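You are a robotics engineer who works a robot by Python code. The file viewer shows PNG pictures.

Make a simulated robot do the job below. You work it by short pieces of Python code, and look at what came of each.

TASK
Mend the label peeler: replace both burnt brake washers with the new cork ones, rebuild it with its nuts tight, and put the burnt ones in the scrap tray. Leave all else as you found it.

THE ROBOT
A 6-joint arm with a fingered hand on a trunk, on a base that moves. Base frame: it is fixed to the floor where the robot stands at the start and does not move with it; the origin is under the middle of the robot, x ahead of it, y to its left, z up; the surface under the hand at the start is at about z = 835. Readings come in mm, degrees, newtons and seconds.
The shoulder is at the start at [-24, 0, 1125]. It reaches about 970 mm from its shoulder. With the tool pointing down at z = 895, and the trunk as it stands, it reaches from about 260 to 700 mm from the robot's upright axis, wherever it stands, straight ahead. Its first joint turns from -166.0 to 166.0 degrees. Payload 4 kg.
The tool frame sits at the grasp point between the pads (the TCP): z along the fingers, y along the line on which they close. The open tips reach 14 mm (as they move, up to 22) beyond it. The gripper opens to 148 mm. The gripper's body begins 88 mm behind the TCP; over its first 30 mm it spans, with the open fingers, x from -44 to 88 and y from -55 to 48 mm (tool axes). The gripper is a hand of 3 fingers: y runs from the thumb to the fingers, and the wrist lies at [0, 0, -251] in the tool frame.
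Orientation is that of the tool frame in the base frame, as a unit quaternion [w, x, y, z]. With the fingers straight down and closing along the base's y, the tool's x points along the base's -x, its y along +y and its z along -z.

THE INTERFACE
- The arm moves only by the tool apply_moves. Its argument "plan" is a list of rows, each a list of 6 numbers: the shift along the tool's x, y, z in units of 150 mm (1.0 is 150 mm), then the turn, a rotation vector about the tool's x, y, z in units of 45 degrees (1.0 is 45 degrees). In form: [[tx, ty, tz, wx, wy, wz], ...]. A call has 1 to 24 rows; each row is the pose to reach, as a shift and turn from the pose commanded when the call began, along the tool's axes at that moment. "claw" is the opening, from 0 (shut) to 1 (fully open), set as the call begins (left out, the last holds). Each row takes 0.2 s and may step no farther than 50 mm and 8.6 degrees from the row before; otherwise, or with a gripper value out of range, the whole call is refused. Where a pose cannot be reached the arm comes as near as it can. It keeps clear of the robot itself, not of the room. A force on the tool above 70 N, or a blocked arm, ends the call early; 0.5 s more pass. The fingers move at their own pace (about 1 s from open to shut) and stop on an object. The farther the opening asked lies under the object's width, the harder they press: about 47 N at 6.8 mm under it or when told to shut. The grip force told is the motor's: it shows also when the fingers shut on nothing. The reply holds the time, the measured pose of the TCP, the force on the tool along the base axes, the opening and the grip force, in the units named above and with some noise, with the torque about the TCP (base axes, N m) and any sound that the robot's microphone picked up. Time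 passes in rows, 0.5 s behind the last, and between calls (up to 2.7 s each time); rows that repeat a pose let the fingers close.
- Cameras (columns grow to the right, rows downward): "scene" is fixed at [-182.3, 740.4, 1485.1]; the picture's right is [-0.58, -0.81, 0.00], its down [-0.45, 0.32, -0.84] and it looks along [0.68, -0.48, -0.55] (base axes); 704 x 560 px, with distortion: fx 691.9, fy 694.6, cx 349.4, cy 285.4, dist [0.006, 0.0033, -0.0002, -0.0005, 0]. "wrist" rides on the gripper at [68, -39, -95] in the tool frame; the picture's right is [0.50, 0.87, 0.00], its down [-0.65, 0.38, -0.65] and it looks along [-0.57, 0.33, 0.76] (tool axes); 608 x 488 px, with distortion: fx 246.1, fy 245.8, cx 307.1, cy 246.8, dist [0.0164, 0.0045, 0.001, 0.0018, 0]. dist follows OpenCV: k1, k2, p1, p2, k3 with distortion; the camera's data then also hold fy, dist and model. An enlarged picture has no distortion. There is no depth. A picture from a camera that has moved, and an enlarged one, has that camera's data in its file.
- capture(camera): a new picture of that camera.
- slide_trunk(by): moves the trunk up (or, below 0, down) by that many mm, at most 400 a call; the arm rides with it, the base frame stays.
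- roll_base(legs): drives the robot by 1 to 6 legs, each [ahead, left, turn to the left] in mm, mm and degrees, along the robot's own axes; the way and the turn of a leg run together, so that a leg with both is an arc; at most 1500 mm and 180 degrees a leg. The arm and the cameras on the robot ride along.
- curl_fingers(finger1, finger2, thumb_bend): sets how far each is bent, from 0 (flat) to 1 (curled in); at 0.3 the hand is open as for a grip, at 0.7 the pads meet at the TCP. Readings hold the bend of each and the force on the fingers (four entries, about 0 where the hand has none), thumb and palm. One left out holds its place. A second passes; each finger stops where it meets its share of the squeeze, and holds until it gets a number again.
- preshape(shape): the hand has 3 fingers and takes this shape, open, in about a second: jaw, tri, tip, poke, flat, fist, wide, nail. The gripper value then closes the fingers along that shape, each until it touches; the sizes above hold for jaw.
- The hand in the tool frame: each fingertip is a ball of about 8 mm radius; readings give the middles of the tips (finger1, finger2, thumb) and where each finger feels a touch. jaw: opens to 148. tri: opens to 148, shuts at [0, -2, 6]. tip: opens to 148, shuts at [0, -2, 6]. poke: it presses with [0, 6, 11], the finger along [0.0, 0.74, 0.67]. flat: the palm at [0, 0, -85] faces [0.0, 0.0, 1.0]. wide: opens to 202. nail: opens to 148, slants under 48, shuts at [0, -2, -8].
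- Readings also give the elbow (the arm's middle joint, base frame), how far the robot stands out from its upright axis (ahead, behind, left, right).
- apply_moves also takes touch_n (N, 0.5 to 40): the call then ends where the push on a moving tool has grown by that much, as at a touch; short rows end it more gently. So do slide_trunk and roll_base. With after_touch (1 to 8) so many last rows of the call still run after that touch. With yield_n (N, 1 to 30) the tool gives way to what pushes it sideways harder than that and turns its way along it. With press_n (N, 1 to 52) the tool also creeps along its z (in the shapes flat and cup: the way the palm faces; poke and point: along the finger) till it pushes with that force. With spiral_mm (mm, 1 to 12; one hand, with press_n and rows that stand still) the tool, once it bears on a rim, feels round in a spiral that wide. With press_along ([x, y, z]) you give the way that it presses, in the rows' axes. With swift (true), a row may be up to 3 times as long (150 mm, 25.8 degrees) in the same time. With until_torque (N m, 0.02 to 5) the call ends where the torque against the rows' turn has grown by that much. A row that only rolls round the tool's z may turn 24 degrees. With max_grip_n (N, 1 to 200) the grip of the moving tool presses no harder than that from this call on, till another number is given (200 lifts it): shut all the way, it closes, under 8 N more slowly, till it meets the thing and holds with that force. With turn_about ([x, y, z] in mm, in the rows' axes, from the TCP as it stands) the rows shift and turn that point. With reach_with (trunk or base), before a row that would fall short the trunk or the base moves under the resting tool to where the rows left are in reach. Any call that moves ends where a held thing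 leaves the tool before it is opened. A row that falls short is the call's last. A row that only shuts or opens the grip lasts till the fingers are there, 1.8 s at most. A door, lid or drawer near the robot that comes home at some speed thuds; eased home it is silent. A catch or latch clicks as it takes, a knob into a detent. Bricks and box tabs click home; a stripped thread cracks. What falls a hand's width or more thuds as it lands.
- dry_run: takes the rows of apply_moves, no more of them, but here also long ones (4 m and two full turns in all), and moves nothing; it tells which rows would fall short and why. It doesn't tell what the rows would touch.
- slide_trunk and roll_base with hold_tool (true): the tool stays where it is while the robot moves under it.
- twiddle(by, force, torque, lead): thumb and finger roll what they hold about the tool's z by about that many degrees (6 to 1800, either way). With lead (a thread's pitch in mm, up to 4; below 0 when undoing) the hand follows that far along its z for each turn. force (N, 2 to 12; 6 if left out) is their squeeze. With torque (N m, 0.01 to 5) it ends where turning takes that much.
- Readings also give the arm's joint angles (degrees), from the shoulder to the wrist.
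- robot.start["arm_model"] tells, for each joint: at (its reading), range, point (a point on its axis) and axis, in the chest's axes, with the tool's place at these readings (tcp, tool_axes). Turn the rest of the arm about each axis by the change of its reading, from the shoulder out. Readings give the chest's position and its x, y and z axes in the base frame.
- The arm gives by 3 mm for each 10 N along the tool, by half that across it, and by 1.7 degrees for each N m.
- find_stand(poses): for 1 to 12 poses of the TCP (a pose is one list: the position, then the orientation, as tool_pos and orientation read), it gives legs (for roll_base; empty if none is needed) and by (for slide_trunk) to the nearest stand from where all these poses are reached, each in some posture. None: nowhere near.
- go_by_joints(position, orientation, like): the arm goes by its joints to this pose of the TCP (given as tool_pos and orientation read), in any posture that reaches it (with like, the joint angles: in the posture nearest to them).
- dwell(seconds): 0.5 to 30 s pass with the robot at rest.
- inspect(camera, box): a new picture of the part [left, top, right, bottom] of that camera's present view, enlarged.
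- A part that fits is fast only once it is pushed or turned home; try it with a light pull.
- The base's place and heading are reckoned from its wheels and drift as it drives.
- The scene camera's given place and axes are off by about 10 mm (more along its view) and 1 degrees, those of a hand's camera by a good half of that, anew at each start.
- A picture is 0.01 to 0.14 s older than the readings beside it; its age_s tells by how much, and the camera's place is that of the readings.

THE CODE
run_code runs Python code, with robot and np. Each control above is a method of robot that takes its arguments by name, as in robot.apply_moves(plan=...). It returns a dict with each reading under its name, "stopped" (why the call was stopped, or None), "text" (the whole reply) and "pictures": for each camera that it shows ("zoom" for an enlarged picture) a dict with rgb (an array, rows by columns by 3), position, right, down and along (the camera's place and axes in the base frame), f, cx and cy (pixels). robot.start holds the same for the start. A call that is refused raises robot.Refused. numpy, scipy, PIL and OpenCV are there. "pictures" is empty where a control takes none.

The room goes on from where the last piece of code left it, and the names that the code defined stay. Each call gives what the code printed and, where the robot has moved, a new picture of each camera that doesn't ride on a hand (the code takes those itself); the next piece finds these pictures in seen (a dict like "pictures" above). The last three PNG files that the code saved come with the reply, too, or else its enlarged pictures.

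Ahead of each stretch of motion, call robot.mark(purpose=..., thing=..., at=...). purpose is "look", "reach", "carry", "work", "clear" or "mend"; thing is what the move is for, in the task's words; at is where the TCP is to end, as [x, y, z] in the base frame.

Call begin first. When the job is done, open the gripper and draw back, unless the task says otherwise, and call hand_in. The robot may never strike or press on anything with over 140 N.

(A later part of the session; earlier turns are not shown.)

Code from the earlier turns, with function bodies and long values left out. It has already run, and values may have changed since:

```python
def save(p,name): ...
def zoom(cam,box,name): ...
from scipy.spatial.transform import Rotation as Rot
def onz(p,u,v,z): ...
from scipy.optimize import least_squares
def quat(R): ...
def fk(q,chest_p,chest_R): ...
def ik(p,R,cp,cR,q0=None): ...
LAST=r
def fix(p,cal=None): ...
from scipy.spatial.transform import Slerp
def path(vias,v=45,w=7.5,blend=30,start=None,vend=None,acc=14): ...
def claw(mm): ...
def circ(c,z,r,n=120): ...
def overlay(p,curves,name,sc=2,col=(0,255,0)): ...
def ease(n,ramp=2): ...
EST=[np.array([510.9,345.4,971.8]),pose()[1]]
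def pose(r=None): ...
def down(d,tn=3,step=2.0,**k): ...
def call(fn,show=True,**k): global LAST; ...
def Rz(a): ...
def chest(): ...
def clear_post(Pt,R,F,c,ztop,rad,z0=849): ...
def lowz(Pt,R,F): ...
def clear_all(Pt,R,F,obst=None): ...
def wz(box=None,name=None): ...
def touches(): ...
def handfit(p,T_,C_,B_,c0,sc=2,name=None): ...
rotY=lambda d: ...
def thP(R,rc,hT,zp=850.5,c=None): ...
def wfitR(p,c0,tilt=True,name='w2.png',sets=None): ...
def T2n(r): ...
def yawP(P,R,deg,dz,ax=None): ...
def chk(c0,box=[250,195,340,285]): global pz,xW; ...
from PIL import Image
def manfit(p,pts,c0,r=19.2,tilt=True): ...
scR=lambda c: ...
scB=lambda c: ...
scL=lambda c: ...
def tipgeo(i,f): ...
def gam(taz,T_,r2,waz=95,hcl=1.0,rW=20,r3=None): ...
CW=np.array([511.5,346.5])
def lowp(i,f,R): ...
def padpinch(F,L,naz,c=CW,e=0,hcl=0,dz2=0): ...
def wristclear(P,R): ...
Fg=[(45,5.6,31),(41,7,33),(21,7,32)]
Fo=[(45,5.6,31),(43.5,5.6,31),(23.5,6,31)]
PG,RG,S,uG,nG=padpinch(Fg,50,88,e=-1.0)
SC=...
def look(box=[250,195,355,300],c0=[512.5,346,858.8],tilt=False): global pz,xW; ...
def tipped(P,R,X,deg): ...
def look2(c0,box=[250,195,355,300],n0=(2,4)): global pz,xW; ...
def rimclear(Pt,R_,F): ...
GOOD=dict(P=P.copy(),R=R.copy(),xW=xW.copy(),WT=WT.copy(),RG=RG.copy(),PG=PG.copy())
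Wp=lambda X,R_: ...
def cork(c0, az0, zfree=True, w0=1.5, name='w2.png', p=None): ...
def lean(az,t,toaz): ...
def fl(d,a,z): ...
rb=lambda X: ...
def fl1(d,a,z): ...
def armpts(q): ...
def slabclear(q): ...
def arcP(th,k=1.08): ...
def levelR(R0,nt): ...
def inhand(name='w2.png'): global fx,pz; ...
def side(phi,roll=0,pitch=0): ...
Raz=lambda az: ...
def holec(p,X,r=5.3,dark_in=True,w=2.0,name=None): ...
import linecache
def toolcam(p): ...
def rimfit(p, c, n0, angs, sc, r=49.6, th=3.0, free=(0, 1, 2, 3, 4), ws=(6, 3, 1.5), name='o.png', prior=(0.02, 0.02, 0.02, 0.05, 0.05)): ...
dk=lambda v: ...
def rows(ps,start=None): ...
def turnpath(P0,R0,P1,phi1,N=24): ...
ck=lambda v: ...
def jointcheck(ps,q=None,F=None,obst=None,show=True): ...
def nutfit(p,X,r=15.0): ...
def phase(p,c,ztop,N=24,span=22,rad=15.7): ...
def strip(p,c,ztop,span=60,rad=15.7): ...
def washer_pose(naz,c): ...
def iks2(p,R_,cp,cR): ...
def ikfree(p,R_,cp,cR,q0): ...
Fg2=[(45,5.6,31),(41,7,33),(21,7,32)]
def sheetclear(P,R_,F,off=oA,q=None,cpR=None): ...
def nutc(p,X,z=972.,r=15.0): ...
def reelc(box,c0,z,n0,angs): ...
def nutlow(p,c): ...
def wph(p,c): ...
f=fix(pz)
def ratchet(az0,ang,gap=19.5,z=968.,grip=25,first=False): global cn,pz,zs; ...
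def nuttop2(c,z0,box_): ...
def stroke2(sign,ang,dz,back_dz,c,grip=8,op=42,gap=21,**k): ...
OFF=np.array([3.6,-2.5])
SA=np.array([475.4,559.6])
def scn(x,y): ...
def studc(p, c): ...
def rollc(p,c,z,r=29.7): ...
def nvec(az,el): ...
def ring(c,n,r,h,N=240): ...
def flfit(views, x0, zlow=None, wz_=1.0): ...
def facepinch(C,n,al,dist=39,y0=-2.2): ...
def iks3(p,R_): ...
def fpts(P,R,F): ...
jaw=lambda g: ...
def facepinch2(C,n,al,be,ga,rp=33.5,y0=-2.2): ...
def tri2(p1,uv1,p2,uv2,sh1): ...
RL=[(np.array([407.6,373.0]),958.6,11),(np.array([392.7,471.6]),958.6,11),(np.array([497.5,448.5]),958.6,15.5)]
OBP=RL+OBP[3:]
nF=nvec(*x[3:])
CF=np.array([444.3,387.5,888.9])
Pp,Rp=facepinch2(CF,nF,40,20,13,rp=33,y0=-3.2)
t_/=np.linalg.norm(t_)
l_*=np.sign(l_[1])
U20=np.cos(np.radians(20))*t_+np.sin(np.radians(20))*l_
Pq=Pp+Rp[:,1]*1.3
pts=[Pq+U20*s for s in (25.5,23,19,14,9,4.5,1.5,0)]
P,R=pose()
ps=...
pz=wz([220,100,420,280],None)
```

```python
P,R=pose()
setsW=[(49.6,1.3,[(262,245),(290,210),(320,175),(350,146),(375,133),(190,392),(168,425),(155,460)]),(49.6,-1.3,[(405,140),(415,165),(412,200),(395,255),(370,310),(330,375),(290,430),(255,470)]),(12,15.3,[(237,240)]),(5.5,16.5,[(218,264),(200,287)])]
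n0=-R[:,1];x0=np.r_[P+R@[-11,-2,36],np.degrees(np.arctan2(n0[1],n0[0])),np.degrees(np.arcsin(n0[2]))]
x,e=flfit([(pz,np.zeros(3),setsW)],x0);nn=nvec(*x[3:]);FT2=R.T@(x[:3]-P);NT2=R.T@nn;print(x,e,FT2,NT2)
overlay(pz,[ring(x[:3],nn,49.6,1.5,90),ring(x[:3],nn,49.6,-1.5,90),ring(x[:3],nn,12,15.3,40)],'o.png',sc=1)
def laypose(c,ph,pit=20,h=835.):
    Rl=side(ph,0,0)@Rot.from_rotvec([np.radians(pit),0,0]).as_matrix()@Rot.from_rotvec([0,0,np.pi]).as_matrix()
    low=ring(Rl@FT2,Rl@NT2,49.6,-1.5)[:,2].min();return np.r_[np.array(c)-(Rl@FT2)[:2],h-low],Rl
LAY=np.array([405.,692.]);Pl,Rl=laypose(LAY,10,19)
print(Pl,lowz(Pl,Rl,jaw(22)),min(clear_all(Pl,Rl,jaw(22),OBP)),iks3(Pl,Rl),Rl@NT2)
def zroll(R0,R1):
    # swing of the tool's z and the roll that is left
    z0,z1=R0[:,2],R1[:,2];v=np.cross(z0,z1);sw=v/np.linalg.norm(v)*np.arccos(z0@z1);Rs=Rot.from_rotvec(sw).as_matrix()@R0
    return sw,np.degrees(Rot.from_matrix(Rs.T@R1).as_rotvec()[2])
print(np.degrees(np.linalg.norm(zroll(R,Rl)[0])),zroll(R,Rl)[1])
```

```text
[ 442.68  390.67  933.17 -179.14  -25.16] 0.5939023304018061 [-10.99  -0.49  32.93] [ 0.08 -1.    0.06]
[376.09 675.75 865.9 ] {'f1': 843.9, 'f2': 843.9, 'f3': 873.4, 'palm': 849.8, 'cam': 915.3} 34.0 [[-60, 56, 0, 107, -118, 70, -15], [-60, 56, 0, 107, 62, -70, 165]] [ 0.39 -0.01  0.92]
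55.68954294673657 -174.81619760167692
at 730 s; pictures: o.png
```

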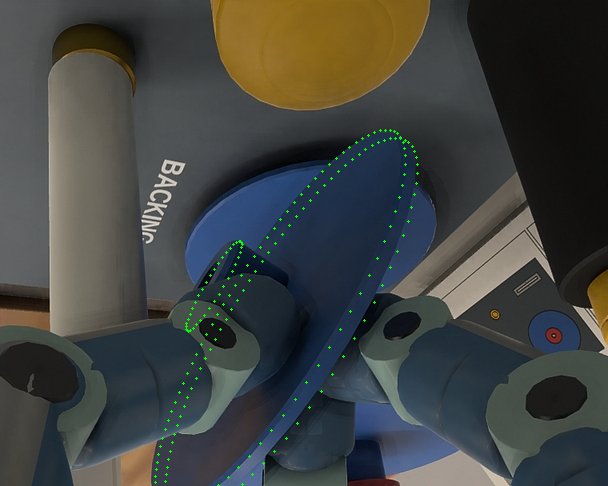

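```python
P,R=pose();sw,ro=zroll(R,Rl)
def flipath(P0,R0,P1,sw,ro,N=24):
    s=ease(N,2);out=[]
    for i,u in enumerate(s):
        t=(i+1)/N
        Rk=Rot.from_rotvec(sw*np.clip((u-.1)/.9,0,1)).as_matrix()@R0@Rot.from_rotvec([0,0,np.radians(ro*u)]).as_matrix()
        a=np.clip((t-.14)/.72,0,1);h=3*a*a-2*a**3
        zz=np.interp(t,[0,.042,.083,.125,.17,.21,.3,.55,.68,.8,.92,1],[P0[2],P0[2]+10,P0[2]+32,P0[2]+58,P0[2]+80,1052,1062,1060,1035,975,P1[2]+16,P1[2]])
        out.append((np.r_[P0[:2]+(P1[:2]-P0[:2])*h,zz],Rk))
    return out
ps=flipath(P,R,Pl+[0,0,22],sw,ro)
OBR=OBP+[(SA,977,5)]
def discclear(p_,R_,obst,C=None,Nn=None):
    D=np.vstack([ring(p_+R_@FT2,R_@NT2,rr,0,72) for rr in (49.6,30)]+[ring(p_+R_@FT2,R_@NT2,12,16,12)])
    return min(float(np.hypot(np.maximum(np.hypot(*(D[:,:2]-c).T)-rr,0),np.maximum(D[:,2]-zt,0)).min()) for c,zt,rr in obst)
Q=jointcheck(ps,F=jaw(2),obst=OBR)
print([round(discclear(p_,R_,OBR)) for p_,R_ in [(P,R)]+ps]);print([round(min(clear_all(p_,R_,jaw(2),OBR))) for p_,R_ in ps]);print([slabclear(q) for q in Q[-5:]],[round(min(lowz(p_,R_,jaw(2)).values())) for p_,R_ in ps[-5:]])
pr=[(P,R)]+ps;print(max(np.degrees(Rot.from_matrix(pr[i][1].T@pr[i+1][1]).magnitude()) for i in range(24)),max(np.linalg.norm(pr[i][0]-pr[i+1][0]) for i in range(24)))
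print(robot.dry_run(plan=rows(ps))['text'])
```

```text
24 max joint step 11.2 err 0.0 clear 20.0 end [ -60.   53.    0.  108. -117.   70.  -17.] min|q6| 45
[5, 4, 1, 10, 29, 40, 42, 41, 40, 44, 50, 49, 33, 30, 36, 52, 56, 53, 53, 56, 60, 61, 62, 62, 63]
[20, 29, 49, 68, 83, 90, 90, 88, 86, 88, 94, 92, 94, 89, 82, 79, 71, 63, 58, 55, 50, 41, 38, 36]
[217.0, 189.0, 163.0, 152.0, 144.0] [931, 907, 884, 876, 869]
8.428523038833388 25.79365079365084
every row is in reach
fingertips at the last pose, as now bent (base frame): [[378.0, 674.0, 883.0], [377.0, 681.0, 884.0], [383.0, 677.0, 896.0]]
at 730 s; pictures: scene
```

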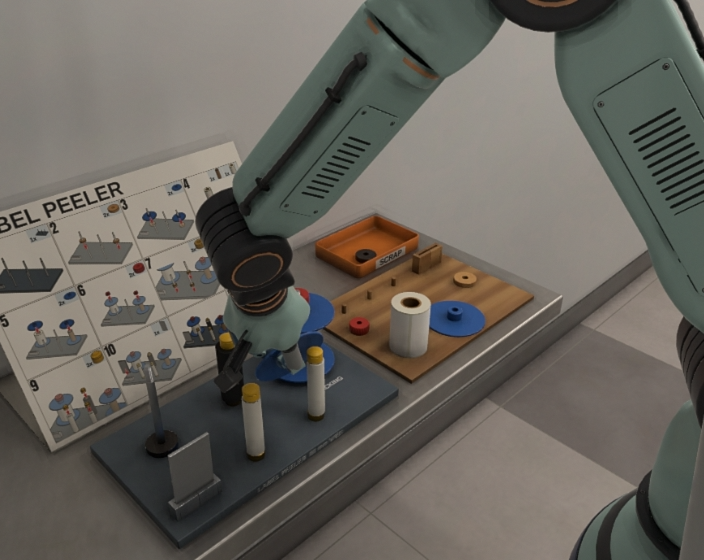

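```python
print([[round(discclear(p_,R_,[o])) for o in (OBR[0],OBR[1],OBR[2],OBR[7])] for p_,R_ in [(P,R)]+ps[:4]])
ps2=[(p_+np.array([3,16,0])*np.interp(i+1,[0,1,2,3,5,10],[0,.4,.8,1,1,0]),R_) for i,(p_,R_) in enumerate(ps)]
c1=[round(discclear(p_,R_,OBR)) for p_,R_ in ps2];c2=[round(min(clear_all(p_,R_,jaw(2),OBR))) for p_,R_ in ps2];print(c1,c2)
if min(c1)>=7 and min(c2)>=10:
    robot.mark(purpose='mend',thing='lower flange of the label reel',at=[float(v) for v in Pl])
    r=call('apply_moves',plan=rows(ps2))
    w=wz(None,'w.png');zs=zoom('scene',[0,420,175,560],'z.png')
```

```text
[[8, 43, 31, 5], [9, 42, 32, 4], [13, 43, 35, 1], [26, 48, 39, 10], [44, 55, 41, 29]]
[6, 5, 17, 30, 34, 35, 38, 40, 44, 50, 49, 33, 30, 36, 52, 56, 53, 53, 56, 60, 61, 62, 62, 63] [26, 39, 58, 75, 86, 88, 89, 88, 87, 88, 94, 92, 94, 89, 82, 79, 71, 63, 58, 55, 50, 41, 38, 36]
at 730 s; pictures: none, as the robot has not moved
```

```python
best=None
for dx in (-9,-6,-3,0):
    for dy in (12,18,24):
        c=[(p_+np.array([dx,dy,0])*np.interp(i+1,[0,1,2,3,5,10],[0,.45,.85,1,1,0]),R_) for i,(p_,R_) in enumerate(ps)]
        m=min(min(discclear(p_,R_,OBR),min(clear_all(p_,R_,jaw(2),OBR[:3]))) for p_,R_ in c[:5])
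        if best is None or m>best[0]: best=(m,dx,dy,c)
print(best[:3]);ps2=best[3]
if best[0]>=8:
    robot.mark(purpose='mend',thing='lower flange of the label reel',at=[float(v) for v in Pl])
    r=call('apply_moves',plan=rows(ps2))
    w=wz(None,'w.png');zs=zoom('scene',[0,420,175,560],'z.png')
```

```text
(11.827791567804695, -9, 24)
t 734.9 pos [375.3 674.6 888.2] az -169.5 z [ 932.  167. -322.] F [-0.9, 1.0, -0.6] T [0.0, -0.01, 0.0] gap 4.1 grip 17.8 stop 
   tips [[2.9, 4.5, 4.0], [-5.0, 4.3, 4.0], [0.2, -8.9, 5.0]] bend [0.72, 0.71, 0.68] ff [0.0, 0.0, 0.0, 0.1, 16.4, 0.0] q [-60.1, 53.3, 0.0, 108.8, -117.6, 70.0, -16.4]
   >> touch: [-, -, [-0.7, -3.8, 4.9]]
   est [375.54 674.94 888.11] innov [-0.79 -1.15  0.3 ]
at 735 s; pictures: scene, w.png, z.png
```

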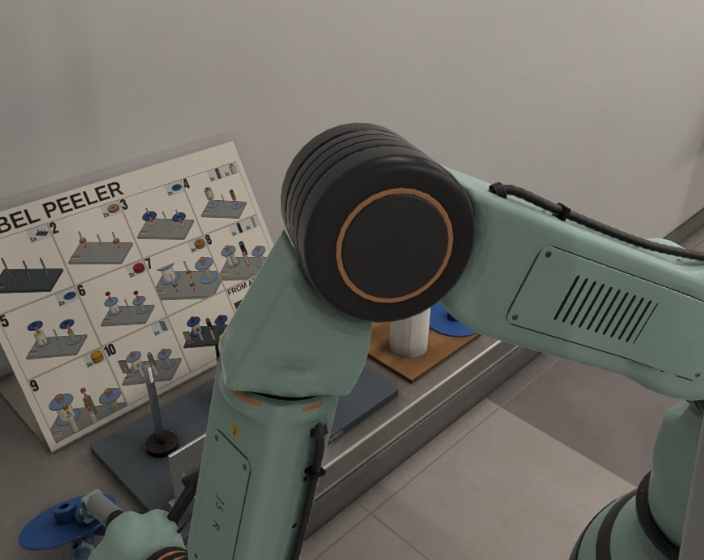

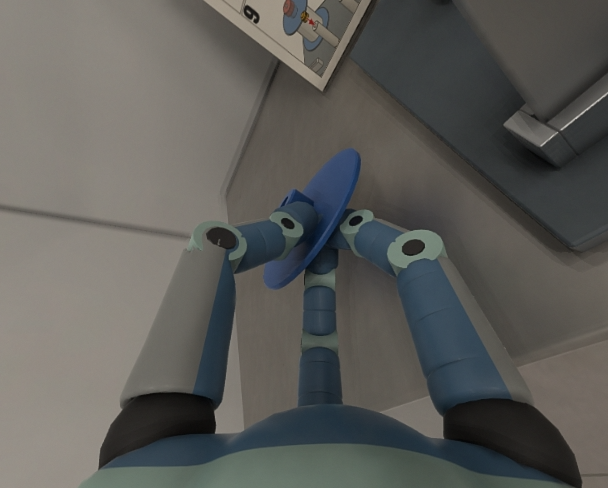

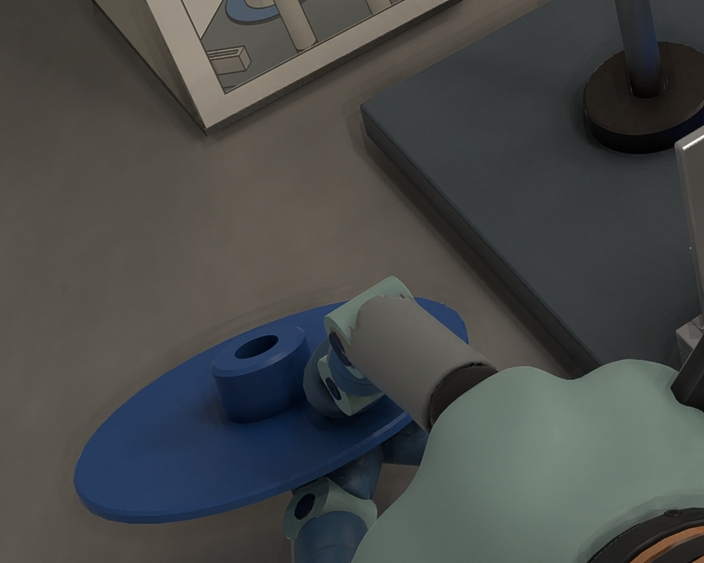

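```python
r=down(25,tn=2.5,step=4)
P,R=pose();print(lowz(P,R,jaw(18)))
zh=np.r_[R[:2,2]/np.linalg.norm(R[:2,2]),0]
robot.mark(purpose='clear',thing='lower flange of the label reel',at=[float(v) for v in P-zh*45+[0,0,4]])
ps=[(P,R)]+[(P-zh*s+[0,0,4*(s/45)**2],R) for s in (1,4,9,16,24,32,39,45)]
r=call('apply_moves',plan=rows(ps),claw=claw(16))
w=wz(None,'w.png');zs=zoom('scene',[0,420,175,560],'z.png')
```

```text
t 736.6 pos [375.6 675.6 866.3] az -169.7 z [ 932.  166. -323.] F [-0.2, -0.2, 0.0] T [-0.01, -0.01, -0.01] gap 4.1 grip 17.9 stop 
   tips [[2.9, 4.5, 4.0], [-5.0, 4.3, 4.0], [0.2, -8.9, 5.0]] bend [0.72, 0.71, 0.68] ff [0.0, 0.1, 0.0, 0.1, 16.3, 0.1] q [-59.8, 56.8, 0.0, 107.1, -118.5, 70.7, -14.6]
   >> touch: [-, -, [-0.5, -4.1, 4.9]]
   est [375.58 675.4  865.34] innov [0.06 0.66 3.19]
{'f1': 843.8, 'f2': 843.7, 'f3': 871.0, 'palm': 849.0, 'cam': 914.7}
t 739.5 pos [332.  666.5 868.5] az -169.7 z [ 932.  166. -323.] F [0.0, 0.7, 0.6] T [0.0, 0.0, 0.0] gap 15.0 grip 0.0 stop 
   tips [[13.5, 8.5, 5.8], [-12.9, 7.9, 6.0], [-0.2, -15.4, 6.4]] bend [0.66, 0.66, 0.66] ff [0.1, 0.0, 0.1, 0.0, 0.0, 0.1] q [-64.6, 55.9, 0.0, 111.5, -114.8, 73.3, -11.9]
   est [331.78 666.81 868.75] innov [ 0.72 -1.02 -0.84]
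at 740 s; pictures: scene, w.png, z.png
```

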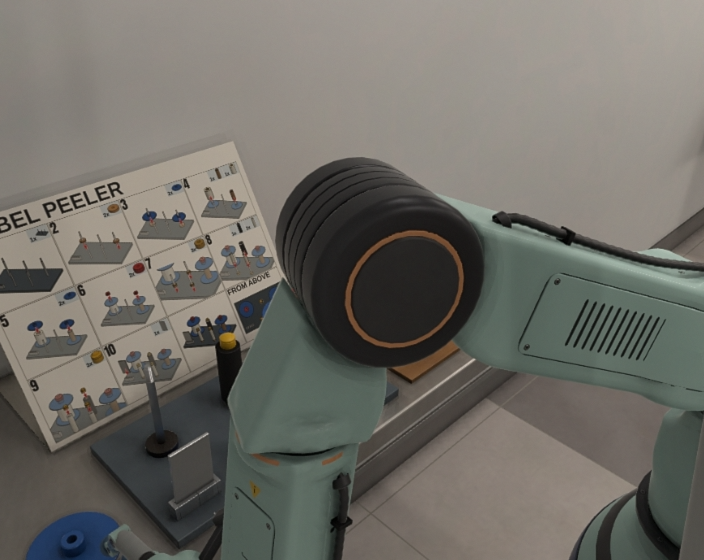

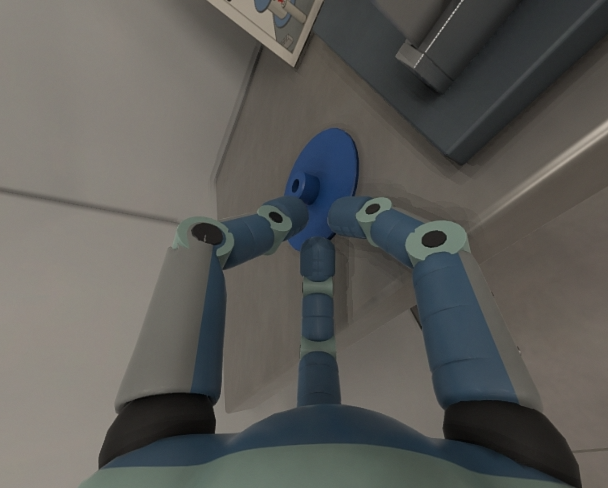

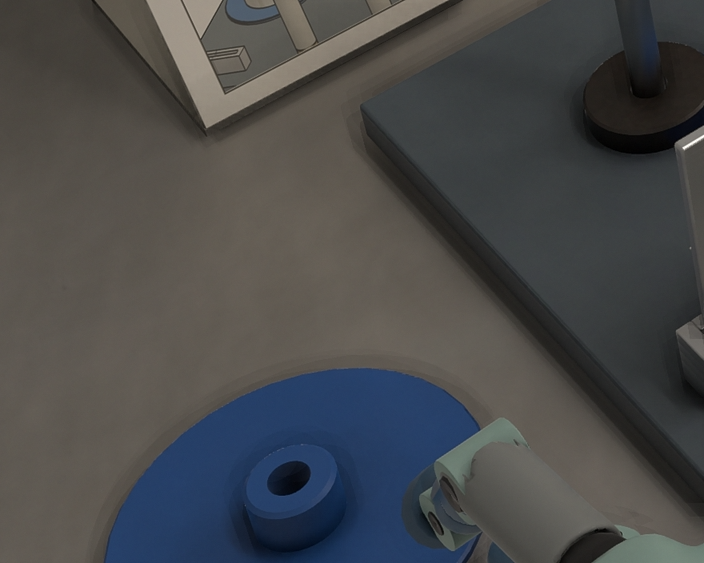

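```python
zs=robot.inspect(camera='scene',box=[125,410,197,468])['pictures']['zoom'];save(zs,'z.png')
SAw=np.array([475.9,560.0])
for naz in (295,302,308,315):
    Pw,Rw=washer_pose(naz,SAw);Rt=Rz(naz-88)@GOOD['R']
    q,e=ik(Pw,Rw,*chest(),[-44,62,0,62,127,-80,2]);q2,e2=ik(Pw+[0,0,135],Rt,*chest(),q)
    print(naz,np.round(q),round(e,1),np.round(q2),round(e2,1),clear_all(Pw,Rw,Fg2,OBP[:7]),'tipped',min(clear_all(Pw+[0,0,5],Rt,Fg2,OBP[:7])),sheetclear(Pw,Rw,Fg2,OFF))
P,R=pose();qc=np.array(LAST['joint angles'])
NAZ=308;Pw,Rw=washer_pose(NAZ,SAw);hh=np.array([np.cos(np.radians(NAZ)),np.sin(np.radians(NAZ)),0])
for S0,E1 in (([330,690,1060],Pw+[0,0,170]-hh*40),([380,740,1100],Pw+[0,0,200]-hh*60)):
    R0_=side(15,0,0)@Rot.from_rotvec([np.radians(25),0,0]).as_matrix()@Rot.from_rotvec([0,0,np.pi]).as_matrix()
    qa,ea=ik(np.array(S0,float),R0_,*chest(),qc);qb,eb=ik(E1,Rw,*chest(),[-44,50,0,62,127,-80,2]);print(np.round(qa),ea,np.round(qb),eb)
    print([np.round(fk(qa+(qb-qa)*u,*chest())[0]).tolist() for u in np.linspace(0,1,11)])
import inspect;print([m for m in dir(robot) if not m.startswith('_')])
```

```text
295 [-43.  68.   0.  50. 132. -88.   3.] 0.0 [ -43.   62.    0.   38.  134. -105.  -17.] 0.0 [162.1, 76.6, 64.6, 46.0, 38.0, 34.5, 35.7] tipped 37.5 (62, 129)
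302 [-44.  64.   0.  59. 128. -81.   3.] 0.0 [-44.  57.   0.  49. 132. -98. -17.] 0.0 [159.5, 72.1, 69.1, 39.4, 32.7, 31.2, 34.6] tipped 34.0 (66, 143)
308 [-45.  61.   0.  66. 125. -76.   3.] 0.0 [-45.  53.   0.  57. 130. -92. -18.] 0.0 [157.6, 68.5, 73.1, 34.4, 29.5, 30.0, 32.3] tipped 32.4 (67, 155)
315 [-45.  58.   0.  73. 120. -70.   4.] 0.0 [-46.  49.   0.  66. 127. -85. -18.] 0.0 [154.1, 64.7, 77.8, 30.0, 27.6, 28.5, 22.1] tipped 30.0 (69, 167)
[ -67.   27.    0.  116. -103.   58.  -40.] 2.6984882858378806e-13 [-50.  48.   0.  62. 128. -90.  -8.] 1.5606378974577936e-12
[[330.0, 690.0, 1060.0], [299.0, 692.0, 987.0], [254.0, 735.0, 952.0], [229.0, 809.0, 963.0], [250.0, 882.0, 1012.0], [317.0, 922.0, 1077.0], [410.0, 908.0, 1131.0], [494.0, 842.0, 1152.0], [538.0, 747.0, 1134.0], [526.0, 656.0, 1090.0], [462.0, 597.0, 1044.0]]
[-63.  29.   0. 101. -98.  54. -53.] 7.777775933911912e-12 [-52.  48.   0.  58. 129. -94. -10.] 3.0202708572037686e-13
[[380.0, 740.0, 1100.0], [342.0, 762.0, 1033.0], [298.0, 815.0, 1011.0], [278.0, 883.0, 1037.0], [300.0, 937.0, 1097.0], [362.0, 953.0, 1164.0], [444.0, 919.0, 1210.0], [513.0, 843.0, 1216.0], [543.0, 749.0, 1183.0], [520.0, 665.0, 1126.0], [449.0, 612.0, 1074.0]]
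['Refused', 'start']
at 740 s; pictures: z.png
```

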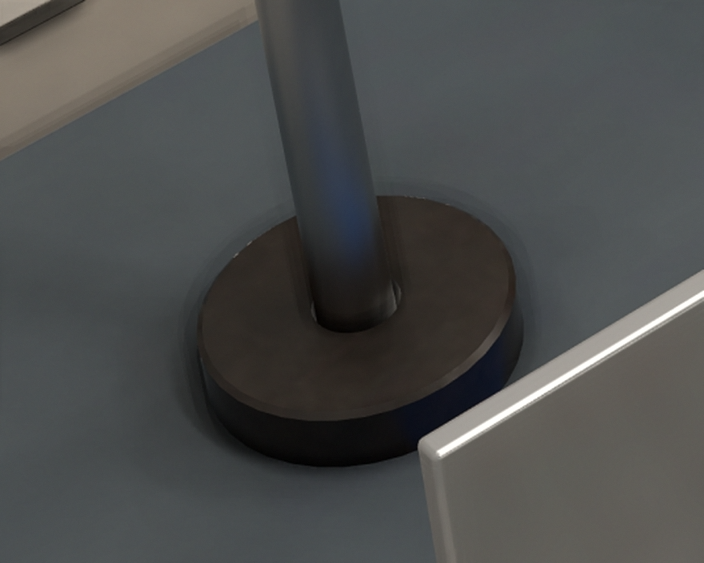

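```python
def solve_arm(Pt,w3,q0):
    q=np.array(q0,float);q[4:]=w3
    def f(x):
        qq=q.copy();qq[[0,1,3]]=x;return fk(qq,*chest())[0]-Pt
    s=least_squares(f,q[[0,1,3]]);q[[0,1,3]]=s.x;return q
def desc(q):
    p_,R_=fk(q,*chest());z=R_[:,2];return np.round(p_).tolist(),'az',round(np.degrees(np.arctan2(z[1],z[0]))),'pitch',round(np.degrees(np.arcsin(z[2]))),np.round(q).tolist()
qa=solve_arm(np.array([385,670,1030.]),(-100,25,-25),qc);qb=solve_arm(np.array([425,630,1060.]),(125,-42,-8),qa)
print(desc(qa),desc(qb))
PP=[fk(qa+(qb-qa)*u,*chest()) for u in np.linspace(0,1,13)]
print([np.round(p_).tolist() for p_,_ in PP]);print([round(min(lowz(p_,R_,jaw(56)).values())) for p_,R_ in PP],[sheetclear(p_,R_,jaw(56),OFF)[0] for p_,R_ in PP],[round(min(clear_all(p_,R_,jaw(56),OBR))) for p_,R_ in PP])
Pa,Ra=fk(qa,*chest());Pb,Rb=fk(qb,*chest())
sl=Slerp([0,1],Rot.from_matrix([R,Ra]))
ps=path([(P+[-2,0,60],sl(.2).as_matrix(),30),(Pa,Ra)],v=34,w=7,acc=13);Q=jointcheck(ps,F=jaw(56),obst=OBR+[(np.array([402,692.]),853,50)])
f=fix(w);print('counter end',[onz(f,u,v,835) for u,v in ((218,185),(226,410))])
print(w.keys())
```

```text
([385.0, 670.0, 1030.0], 'az', 30, 'pitch', -43, [-51.0, 21.0, 0.0, 115.0, -100.0, 25.0, -25.0]) ([425.0, 630.0, 1060.0], 'az', 5, 'pitch', -53, [-49.0, 22.0, 0.0, 99.0, 125.0, -42.0, -8.0])
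[[385.0, 670.0, 1030.0], [361.0, 674.0, 1013.0], [339.0, 691.0, 1008.0], [324.0, 716.0, 1016.0], [321.0, 743.0, 1035.0], [333.0, 766.0, 1060.0], [357.0, 777.0, 1086.0], [388.0, 775.0, 1108.0], [420.0, 758.0, 1120.0], [446.0, 729.0, 1120.0], [457.0, 694.0, 1108.0], [451.0, 658.0, 1086.0], [425.0, 630.0, 1060.0]]
[993, 977, 976, 991, 1003, 1022, 1044, 1065, 1081, 1087, 1081, 1056, 1030] [218, 225, 238, 253, 265, 262, 250, 233, 216, 203, 198, 194, 204] [66, 76, 87, 96, 116, 143, 169, 190, 196, 167, 135, 104, 90]
9 max joint step 8.2 err 0.0 clear 19.0 end [ -51.   21.    0.  115. -100.   25.  -25.] min|q6| 25
Traceback (most recent call last):
  File "code432", line 15, in <module>
    f=fix(w);print('counter end',[onz(f,u,v,835) for u,v in ((218,185),(226,410))])
  File "code17", line 8, in fix
    cal=cal or CAL;c=cal[camof(p)]
                         ~~~~~^^^
  File "code10", line 4, in camof
    return 'scene' if np.linalg.norm(np.array(p['position'])-np.array(S0['position']))<1 else 'wrist'
                                                                      ~~^^^^^^^^^^^^
TypeError: list indices must be integers or slices, not str
at 740 s; pictures: none, as the robot has not moved
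```

```python
S0=robot.start['pictures']['scene'] if 'pictures' in robot.start else seen['scene']
print(S0['position'],seen['scene']['position'])
f=fix(w);print('counter end',[onz(f,u,v,835) for u,v in ((218,185),(226,410))])
robot.mark(purpose='reach',thing='burnt brake washer of the label reel',at=[float(v) for v in Pw])
r=call('apply_moves',plan=rows(ps),claw=claw(50))
print(np.round(qa))
```

```text
[-182.3  740.4 1485.1] [-182.3  740.5 1485.1]
counter end [array([674.33, 971.25, 835.  ]), array([267.46, 925.57, 835.  ])]
t 741.7 pos [ 384.6  669.8 1028.5] az 161.1 z [ 629.  365. -686.] F [-0.2, 0.0, -0.2] T [0.01, -0.03, -0.04] gap 50.9 grip 0.0 stop 
   tips [[29.3, 16.4, 6.1], [-28.8, 16.5, 4.5], [0.1, -33.4, 6.5]] bend [0.57, 0.57, 0.56] ff [0.0, 0.0, 0.1, 0.1, 0.1, 0.0] q [-50.7, 20.6, 0.0, 115.0, -101.4, 25.0, -23.3]
   est [ 384.72  669.86 1028.95] innov [-0.4 -0.2 -1.5]
[ -51.   21.    0.  115. -100.   25.  -25.]
at 742 s; pictures: scene
```

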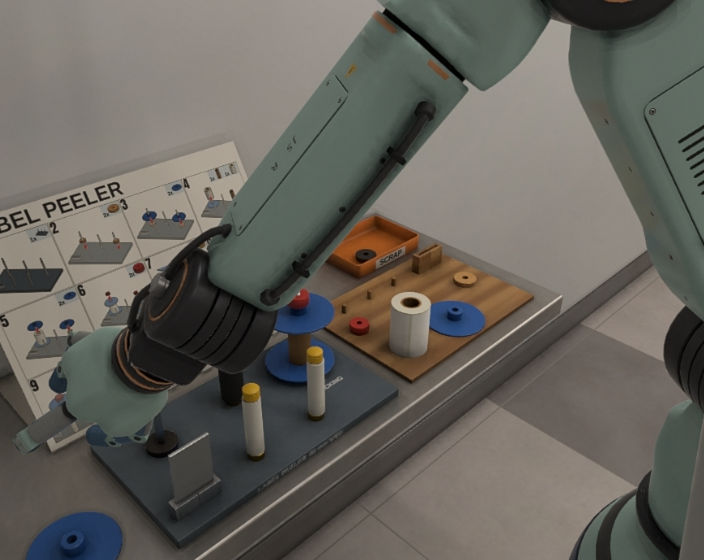

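```python
try:
    r=call('go_by_joints',position=[float(v) for v in Pb],orientation=quat(Rb),like=[float(v) for v in qb])
    print(r['text'][:300])
except robot.Refused as e: print('refused',e)
ks=sorted([k for k in linecache.cache if k.startswith('code')],key=lambda k:int(k[4:]))
ii=[i for i,k in enumerate(ks) if 'GOOD=' in ''.join(linecache.cache[k][2])];print([ks[i] for i in ii])
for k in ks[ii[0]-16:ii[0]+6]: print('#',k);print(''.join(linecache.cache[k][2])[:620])
```

```text
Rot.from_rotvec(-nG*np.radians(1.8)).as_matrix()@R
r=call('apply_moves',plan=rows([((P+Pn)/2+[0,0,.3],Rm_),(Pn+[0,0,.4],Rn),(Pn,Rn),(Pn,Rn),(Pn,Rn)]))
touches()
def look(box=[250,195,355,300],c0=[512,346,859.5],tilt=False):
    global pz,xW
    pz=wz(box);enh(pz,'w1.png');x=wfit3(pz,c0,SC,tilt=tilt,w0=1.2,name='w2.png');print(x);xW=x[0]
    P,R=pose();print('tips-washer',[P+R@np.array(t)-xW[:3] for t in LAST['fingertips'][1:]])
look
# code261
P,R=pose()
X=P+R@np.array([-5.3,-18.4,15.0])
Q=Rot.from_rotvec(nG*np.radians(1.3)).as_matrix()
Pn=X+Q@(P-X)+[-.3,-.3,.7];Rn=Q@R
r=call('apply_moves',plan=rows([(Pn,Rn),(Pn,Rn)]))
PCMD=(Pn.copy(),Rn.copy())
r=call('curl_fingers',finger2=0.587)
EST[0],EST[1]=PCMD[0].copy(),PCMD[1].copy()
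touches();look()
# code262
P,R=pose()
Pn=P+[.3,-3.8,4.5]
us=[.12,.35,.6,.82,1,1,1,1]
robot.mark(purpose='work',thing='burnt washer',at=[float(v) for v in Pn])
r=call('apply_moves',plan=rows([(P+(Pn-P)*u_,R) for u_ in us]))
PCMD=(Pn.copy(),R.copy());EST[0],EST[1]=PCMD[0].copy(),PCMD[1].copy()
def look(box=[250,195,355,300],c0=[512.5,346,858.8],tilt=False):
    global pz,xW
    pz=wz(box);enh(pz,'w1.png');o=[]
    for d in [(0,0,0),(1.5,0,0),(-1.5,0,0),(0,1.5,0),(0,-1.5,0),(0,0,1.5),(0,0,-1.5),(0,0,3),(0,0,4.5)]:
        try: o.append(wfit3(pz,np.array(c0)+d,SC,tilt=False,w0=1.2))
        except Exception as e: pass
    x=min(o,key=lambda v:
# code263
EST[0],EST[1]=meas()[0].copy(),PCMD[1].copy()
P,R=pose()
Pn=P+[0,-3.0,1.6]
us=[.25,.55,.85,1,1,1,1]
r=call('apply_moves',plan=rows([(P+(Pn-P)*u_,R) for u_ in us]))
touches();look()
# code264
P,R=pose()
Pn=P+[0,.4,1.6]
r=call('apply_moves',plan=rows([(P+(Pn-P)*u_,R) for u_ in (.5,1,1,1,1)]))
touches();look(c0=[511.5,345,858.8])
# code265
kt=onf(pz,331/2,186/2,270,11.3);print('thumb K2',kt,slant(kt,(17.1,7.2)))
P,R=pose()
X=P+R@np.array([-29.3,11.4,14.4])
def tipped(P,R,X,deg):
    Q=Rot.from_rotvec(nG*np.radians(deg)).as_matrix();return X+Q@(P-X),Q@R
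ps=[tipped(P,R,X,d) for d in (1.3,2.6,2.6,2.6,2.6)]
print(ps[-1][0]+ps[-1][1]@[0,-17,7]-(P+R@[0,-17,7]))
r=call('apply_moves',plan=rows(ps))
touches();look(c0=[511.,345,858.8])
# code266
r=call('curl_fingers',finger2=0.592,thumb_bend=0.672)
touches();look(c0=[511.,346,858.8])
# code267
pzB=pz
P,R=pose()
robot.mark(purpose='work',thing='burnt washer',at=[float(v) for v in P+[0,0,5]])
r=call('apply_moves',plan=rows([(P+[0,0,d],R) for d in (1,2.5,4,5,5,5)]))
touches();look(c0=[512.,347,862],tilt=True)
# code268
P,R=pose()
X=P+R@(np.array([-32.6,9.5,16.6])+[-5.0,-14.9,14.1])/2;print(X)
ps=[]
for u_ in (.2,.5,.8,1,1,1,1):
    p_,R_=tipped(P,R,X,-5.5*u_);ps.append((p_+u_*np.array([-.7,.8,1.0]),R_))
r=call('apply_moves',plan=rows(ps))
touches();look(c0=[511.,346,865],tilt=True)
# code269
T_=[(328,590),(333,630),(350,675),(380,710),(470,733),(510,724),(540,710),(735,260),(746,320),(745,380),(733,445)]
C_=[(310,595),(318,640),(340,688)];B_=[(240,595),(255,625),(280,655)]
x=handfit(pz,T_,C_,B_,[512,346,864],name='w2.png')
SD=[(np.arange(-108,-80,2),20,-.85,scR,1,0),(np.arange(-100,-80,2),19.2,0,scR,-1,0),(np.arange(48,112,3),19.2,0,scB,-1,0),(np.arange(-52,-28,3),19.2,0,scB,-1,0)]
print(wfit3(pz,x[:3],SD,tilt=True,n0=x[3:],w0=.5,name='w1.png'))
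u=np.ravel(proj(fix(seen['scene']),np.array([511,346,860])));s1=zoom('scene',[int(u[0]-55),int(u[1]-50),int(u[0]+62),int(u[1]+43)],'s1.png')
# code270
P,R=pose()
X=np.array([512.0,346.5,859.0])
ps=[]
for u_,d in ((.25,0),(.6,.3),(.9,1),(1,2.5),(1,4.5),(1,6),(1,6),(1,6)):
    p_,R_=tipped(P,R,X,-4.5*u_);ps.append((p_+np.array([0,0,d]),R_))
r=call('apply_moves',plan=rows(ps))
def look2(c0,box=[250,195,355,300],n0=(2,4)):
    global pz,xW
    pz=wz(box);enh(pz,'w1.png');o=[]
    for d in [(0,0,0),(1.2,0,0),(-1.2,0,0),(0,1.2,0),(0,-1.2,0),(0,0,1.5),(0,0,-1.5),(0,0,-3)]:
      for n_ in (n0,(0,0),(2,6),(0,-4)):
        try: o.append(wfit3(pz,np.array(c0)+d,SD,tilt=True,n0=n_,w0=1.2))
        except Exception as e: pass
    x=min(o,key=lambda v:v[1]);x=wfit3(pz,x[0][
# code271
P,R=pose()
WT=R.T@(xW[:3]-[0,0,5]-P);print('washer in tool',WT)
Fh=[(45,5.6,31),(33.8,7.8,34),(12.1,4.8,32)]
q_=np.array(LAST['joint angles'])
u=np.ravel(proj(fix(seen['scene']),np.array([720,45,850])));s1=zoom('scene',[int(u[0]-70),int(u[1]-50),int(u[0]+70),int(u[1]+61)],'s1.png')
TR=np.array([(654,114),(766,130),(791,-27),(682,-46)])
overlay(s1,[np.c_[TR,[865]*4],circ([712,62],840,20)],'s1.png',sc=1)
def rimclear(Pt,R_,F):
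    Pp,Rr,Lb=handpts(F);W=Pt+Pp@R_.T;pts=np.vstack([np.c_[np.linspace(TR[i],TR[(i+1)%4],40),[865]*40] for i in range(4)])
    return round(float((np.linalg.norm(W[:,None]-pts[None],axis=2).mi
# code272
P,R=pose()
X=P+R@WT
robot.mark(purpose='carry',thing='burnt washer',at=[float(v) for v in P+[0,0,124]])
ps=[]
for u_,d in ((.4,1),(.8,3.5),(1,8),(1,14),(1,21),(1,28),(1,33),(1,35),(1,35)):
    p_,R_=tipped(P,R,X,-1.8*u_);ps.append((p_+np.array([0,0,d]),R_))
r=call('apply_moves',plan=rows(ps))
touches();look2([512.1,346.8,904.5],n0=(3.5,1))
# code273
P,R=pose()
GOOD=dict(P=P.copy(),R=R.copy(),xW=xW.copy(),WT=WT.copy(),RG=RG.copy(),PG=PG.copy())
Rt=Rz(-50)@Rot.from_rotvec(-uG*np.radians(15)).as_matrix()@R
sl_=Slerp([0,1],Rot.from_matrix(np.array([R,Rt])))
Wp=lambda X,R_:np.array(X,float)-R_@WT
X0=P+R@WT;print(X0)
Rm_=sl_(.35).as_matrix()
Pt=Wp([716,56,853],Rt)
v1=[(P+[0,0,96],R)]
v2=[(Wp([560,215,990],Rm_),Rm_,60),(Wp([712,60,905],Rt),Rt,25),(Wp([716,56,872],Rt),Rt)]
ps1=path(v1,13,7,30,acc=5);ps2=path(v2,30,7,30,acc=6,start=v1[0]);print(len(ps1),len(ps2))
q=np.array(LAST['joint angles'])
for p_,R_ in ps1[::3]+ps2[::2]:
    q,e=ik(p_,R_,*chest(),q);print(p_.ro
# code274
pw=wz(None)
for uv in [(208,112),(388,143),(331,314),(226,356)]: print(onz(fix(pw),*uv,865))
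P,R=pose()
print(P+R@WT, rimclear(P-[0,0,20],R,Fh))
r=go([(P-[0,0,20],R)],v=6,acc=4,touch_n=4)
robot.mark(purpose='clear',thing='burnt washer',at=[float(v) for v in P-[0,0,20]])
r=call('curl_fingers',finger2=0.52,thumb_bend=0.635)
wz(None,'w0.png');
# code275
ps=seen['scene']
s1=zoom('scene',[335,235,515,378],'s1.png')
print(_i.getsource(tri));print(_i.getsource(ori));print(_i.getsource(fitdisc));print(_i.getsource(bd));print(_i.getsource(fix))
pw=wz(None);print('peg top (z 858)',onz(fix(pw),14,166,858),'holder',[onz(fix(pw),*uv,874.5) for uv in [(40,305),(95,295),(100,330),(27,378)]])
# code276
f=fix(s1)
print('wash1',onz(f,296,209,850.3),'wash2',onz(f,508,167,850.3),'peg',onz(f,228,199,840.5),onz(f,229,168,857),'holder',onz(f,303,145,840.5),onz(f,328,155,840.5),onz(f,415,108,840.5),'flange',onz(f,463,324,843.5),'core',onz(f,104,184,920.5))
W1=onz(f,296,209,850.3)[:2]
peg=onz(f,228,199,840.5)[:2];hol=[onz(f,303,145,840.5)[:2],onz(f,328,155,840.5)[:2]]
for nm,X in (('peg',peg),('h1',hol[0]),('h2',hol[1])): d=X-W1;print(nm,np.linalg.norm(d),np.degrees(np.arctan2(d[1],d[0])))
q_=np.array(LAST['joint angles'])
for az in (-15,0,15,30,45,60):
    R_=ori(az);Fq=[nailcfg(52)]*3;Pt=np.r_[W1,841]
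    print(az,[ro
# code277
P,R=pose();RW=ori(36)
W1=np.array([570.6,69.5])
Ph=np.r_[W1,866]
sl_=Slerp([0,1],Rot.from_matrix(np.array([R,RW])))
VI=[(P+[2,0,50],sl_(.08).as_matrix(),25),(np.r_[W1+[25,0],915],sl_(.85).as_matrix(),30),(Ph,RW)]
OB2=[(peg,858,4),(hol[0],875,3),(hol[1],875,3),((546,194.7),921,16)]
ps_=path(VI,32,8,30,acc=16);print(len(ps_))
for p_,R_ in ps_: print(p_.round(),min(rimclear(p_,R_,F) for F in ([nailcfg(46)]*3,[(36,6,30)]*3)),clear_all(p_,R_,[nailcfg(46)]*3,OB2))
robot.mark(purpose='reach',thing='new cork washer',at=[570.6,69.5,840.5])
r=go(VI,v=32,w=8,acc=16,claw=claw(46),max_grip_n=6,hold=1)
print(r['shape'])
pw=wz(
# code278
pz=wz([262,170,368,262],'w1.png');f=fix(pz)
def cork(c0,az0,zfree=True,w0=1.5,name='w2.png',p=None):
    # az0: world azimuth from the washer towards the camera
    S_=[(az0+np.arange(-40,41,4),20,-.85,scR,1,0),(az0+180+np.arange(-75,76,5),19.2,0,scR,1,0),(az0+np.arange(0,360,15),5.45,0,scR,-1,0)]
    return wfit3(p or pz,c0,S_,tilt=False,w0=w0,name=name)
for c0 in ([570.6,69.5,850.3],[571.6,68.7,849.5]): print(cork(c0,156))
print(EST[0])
at 746 s; pictures: scene
```

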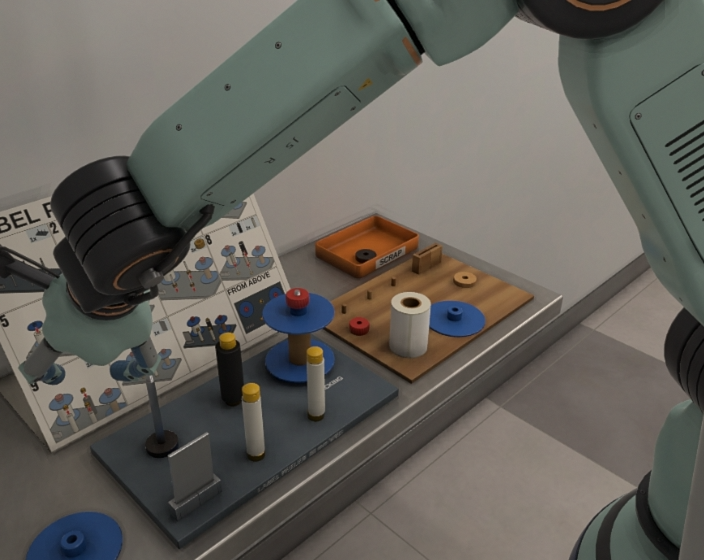

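```python
import linecache, inspect as _i
print(SC);print(GOOD);print(CW,nG,uG,Fg,Fg2)
w=wz(None,'w.png')
```

```text
[(array([-112, -110, -108, -106, -104, -102, -100,  -98,  -96,  -94,  -92,  -90,  -88,  -86,  -84]), 20, -0.85, <function <lambda> at 0x7feb44f18900>, 1, 0), (array([-106, -104, -102, -100,  -98]), 20, -9, <function <lambda> at 0x7feb44f18d60>, -1, 1), (array([48, 51, 54, 57, 60, 63, 66, 69, 72, 75, 78, 81, 84, 87, 90, 93, 96, 99]), 19.2, 0, <function <lambda> at 0x7feb44f18d60>, -1, 0), (array([-45, -42, -39, -36, -33, -30, -27, -24, -21, -18, -15, -12,  -9,  -6,  -3]), 19.2, 0, <function <lambda> at 0x7feb44f18d60>, -1, 0)]
{'P': array([496.9 , 347.11, 924.01]), 'R': array([[-0.72,  0.68,  0.14],
       [ 0.52,  0.4 ,  0.76],
       [ 0.46,  0.62, -0.64]]), 'xW': array([511.53, 346.14, 904.79,   3.76,   0.77]), 'WT': array([-22.12,  -5.12,  17.22]), 'RG': array([[-0.63,  0.77,  0.03],
       [ 0.51,  0.39,  0.77],
       [ 0.58,  0.5 , -0.64]]), 'PG': array([500.23, 349.31, 873.97])}
[511.5 346.5] [0.03 1.   0.  ] [ 1.   -0.03  0.  ] [(45, 5.6, 31), (41, 7, 33), (21, 7, 32)] [(45, 5.6, 31), (41, 7, 33), (21, 7, 32)]
at 746 s; pictures: w.png
```

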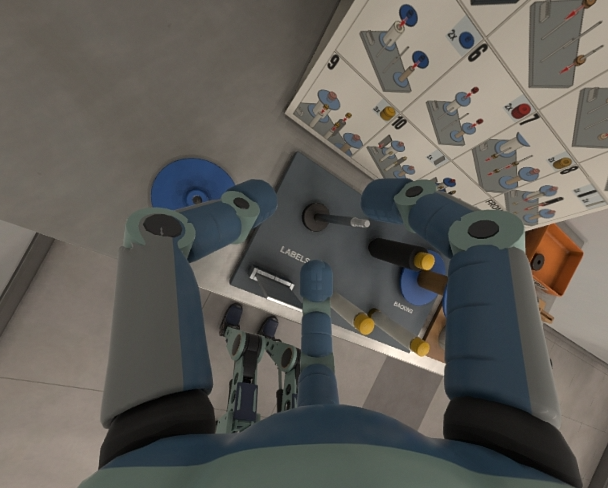

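```python
import re
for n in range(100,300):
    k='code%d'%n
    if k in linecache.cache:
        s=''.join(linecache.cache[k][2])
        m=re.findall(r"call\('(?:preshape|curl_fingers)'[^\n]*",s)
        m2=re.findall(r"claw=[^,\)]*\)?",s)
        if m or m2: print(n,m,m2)
pz=wz([285,185,385,265],'w1.png')
print(pz['raw'],pz['position'],pose())
overlay(pz,[circ(SAw,858.8,19.2),circ(SAw,849.8,20),circ(SAw,976.3,3),circ(SAw,950,4.6)],'w2.png',sc=1)
```

```text
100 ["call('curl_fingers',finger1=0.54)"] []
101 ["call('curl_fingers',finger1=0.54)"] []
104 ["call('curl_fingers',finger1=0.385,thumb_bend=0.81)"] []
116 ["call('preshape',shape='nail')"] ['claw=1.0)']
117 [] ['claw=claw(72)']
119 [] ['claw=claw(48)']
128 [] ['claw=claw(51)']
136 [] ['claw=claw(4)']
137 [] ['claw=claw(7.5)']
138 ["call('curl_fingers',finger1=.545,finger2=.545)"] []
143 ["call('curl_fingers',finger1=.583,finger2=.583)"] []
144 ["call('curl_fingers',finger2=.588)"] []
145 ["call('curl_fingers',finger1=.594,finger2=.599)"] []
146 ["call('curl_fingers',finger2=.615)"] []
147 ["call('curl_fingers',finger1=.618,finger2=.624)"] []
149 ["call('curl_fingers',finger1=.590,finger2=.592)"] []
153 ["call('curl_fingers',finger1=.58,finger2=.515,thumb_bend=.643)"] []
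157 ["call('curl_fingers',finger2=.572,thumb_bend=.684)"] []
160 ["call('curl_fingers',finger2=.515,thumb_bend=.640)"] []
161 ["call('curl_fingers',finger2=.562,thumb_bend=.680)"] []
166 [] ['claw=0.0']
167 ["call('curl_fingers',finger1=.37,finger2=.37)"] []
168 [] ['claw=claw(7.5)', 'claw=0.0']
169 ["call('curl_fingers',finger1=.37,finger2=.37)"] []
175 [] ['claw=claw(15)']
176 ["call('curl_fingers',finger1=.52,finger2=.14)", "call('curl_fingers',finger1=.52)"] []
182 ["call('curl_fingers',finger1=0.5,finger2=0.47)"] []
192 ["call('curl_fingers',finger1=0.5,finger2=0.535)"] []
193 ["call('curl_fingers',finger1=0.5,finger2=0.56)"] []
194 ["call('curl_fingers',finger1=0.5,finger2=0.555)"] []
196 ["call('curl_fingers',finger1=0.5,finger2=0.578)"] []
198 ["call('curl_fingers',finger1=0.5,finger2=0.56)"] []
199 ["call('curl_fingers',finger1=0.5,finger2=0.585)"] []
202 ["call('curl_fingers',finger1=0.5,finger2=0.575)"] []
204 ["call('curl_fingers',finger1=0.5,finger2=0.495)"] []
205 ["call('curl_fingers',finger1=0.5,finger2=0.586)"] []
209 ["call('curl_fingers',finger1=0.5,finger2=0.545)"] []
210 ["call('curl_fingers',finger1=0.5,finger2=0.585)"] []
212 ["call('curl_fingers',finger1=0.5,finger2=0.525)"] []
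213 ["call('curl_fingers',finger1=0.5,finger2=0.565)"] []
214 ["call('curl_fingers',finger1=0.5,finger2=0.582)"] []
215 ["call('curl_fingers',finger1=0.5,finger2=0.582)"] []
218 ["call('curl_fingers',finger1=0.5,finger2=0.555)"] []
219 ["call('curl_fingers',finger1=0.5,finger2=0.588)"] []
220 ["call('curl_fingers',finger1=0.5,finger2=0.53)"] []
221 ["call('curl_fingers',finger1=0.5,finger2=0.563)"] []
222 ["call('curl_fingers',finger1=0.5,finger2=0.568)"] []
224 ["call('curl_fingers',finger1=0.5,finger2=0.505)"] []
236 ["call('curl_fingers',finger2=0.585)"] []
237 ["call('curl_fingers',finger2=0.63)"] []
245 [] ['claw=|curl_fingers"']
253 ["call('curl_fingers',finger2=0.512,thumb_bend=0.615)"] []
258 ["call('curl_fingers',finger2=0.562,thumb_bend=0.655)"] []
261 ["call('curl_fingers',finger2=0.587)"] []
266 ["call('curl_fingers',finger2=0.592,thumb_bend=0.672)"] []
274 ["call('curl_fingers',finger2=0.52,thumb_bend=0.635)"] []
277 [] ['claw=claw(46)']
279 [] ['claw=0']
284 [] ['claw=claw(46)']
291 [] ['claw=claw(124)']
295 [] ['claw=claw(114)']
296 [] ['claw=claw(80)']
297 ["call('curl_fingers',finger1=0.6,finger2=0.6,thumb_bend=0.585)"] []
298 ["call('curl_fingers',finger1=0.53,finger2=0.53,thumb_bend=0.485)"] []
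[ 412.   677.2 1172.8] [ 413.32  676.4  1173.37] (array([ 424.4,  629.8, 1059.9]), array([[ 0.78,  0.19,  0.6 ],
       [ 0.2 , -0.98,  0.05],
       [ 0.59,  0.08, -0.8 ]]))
at 746 s; pictures: w1.png, w2.png
```

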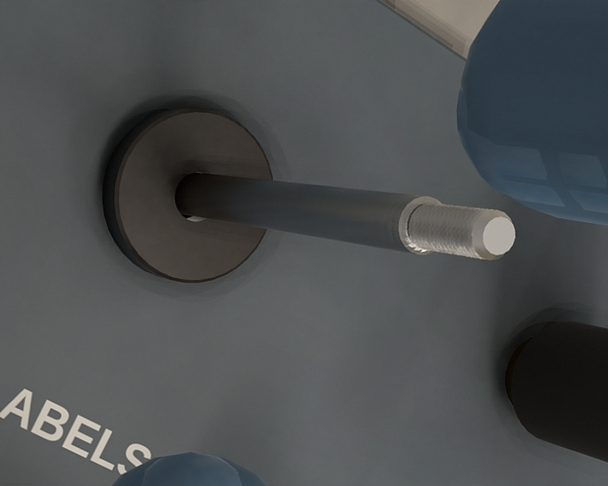

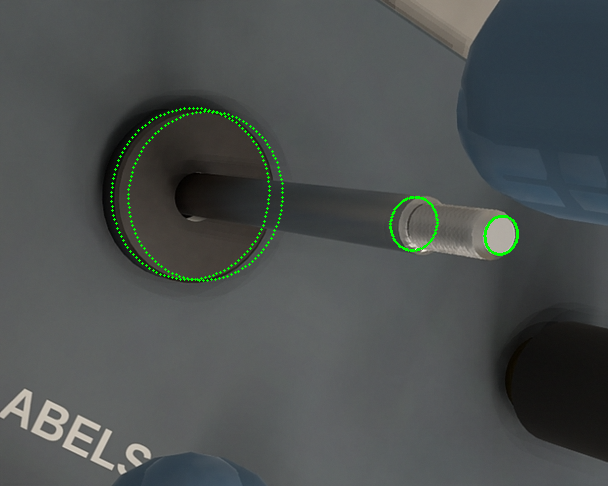

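```python
f=fix(pz)
print('tip',onz(f,495,236,976.3),'washer',[onz(f,u,v,858.8) for u,v in ((195,196),)])
x=handfit(pz,[(120,190),(135,138),(190,111),(240,128),(268,165),(262,243),(225,277),(160,273),(128,235)],[(114,200),(122,150),(130,250)],[(103,190),(112,145),(115,235)],[475,561,858.8],sc=1,name='w2.png')
CA=np.array([475.0,561.0])
Pw,Rw=washer_pose(NAZ,CA);print(Pw,Rw)
nG=Rz(NAZ-88)@np.array([0.03,1,0]);nG/=np.linalg.norm(nG);uG=np.array([nG[1],-nG[0],0]);print(nG,uG)
P,R=pose()
OBA=OBP+[(CA,976.3,4.6),(np.array([402,692.]),853,50)]
sl=Slerp([0,1],Rot.from_matrix([R,Rw]))
v=[(Pw+[0,0,105]-nG*32,sl(.85).as_matrix(),40),(Pw+[0,0,30],Rw)]
ps=path(v,v=26,w=6.5,acc=10);Q=jointcheck(ps,F=jaw(50),obst=OBA)
for p_,R_ in ps: print(p_.round(),clear_all(p_,R_,jaw(50),OBA),sheetclear(p_,R_,jaw(50),OFF)[0])
print(clear_post(Pw+[0,0,30],Rw,Fo,CA,976.3,4.6),clear_post(Pw,Rw,Fo,CA,976.3,4.6),clear_all(Pw,Rw,Fo,OBA))
```

```text
tip [475.13 560.76 976.3 ] washer [array([474.28, 562.38, 858.8 ])]
[473.96 563.33 862.51  -3.42   5.45] 0.494
[485.44 566.1  873.97] [[ 0.81 -0.34  0.47]
 [ 0.02 -0.8  -0.6 ]
 [ 0.58  0.5  -0.64]]
[ 0.62 -0.78  0.  ] [-0.78 -0.62  0.  ]
11 max joint step 6.1 err 0.0 clear 6.6 end [-45.  58.   0.  67. 125. -78.   2.] min|q6| 44
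[ 427.  628. 1055.] [220.5, 133.3, 172.7, 104.3, 97.6, 93.3, 90.8, 248.2, 271.3, 85.8, 177.2] 202
[ 432.  623. 1045.] [214.2, 125.6, 163.5, 95.8, 89.2, 85.0, 82.9, 239.6, 264.1, 75.6, 169.4] 194
[ 439.  616. 1031.] [206.1, 115.5, 151.1, 84.6, 78.0, 74.1, 72.6, 228.2, 254.3, 61.8, 158.1] 184
[ 446.  609. 1017.] [198.7, 106.3, 139.3, 74.1, 67.5, 63.9, 63.2, 217.2, 245.1, 48.6, 143.1] 169
[ 453.  603. 1003.] [192.2, 98.4, 128.4, 64.9, 58.4, 55.1, 55.0, 207.0, 235.9, 36.9, 129.7] 154
[460. 596. 988.] [187.0, 92.3, 118.3, 57.1, 50.1, 46.4, 46.0, 198.1, 226.3, 26.1, 117.9] 139
[467. 589. 970.] [181.2, 86.7, 105.4, 48.9, 40.2, 34.8, 33.7, 188.0, 216.9, 11.0, 103.6] 124
[474. 581. 948.] [174.8, 81.7, 92.8, 38.0, 28.6, 24.2, 25.7, 175.3, 207.7, 7.1, 87.9] 107
[480. 573. 926.] [169.2, 77.9, 84.8, 35.8, 28.3, 26.2, 27.9, 165.9, 199.9, 8.1, 71.3] 91
[484. 568. 911.] [165.5, 75.6, 79.8, 36.2, 30.4, 30.0, 31.6, 160.6, 194.6, 6.9, 61.9] 80
[485. 566. 904.] [163.8, 74.6, 77.6, 36.6, 31.5, 31.7, 33.5, 158.3, 192.3, 6.6, 58.7] 75
{'f1': 8.4, 'f2': 16.7, 'f3': 16.2, 'palm': 34.4, 'cam': 78.9} {'f1': 7.2, 'f2': 16.7, 'f3': 16.2, 'palm': 30.4, 'cam': 78.1} [157.5, 68.2, 74.0, 31.9, 26.0, 26.0, 30.0, 153.9, 187.9, 7.2, 41.6]
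at 746 s; pictures: w2.png
```

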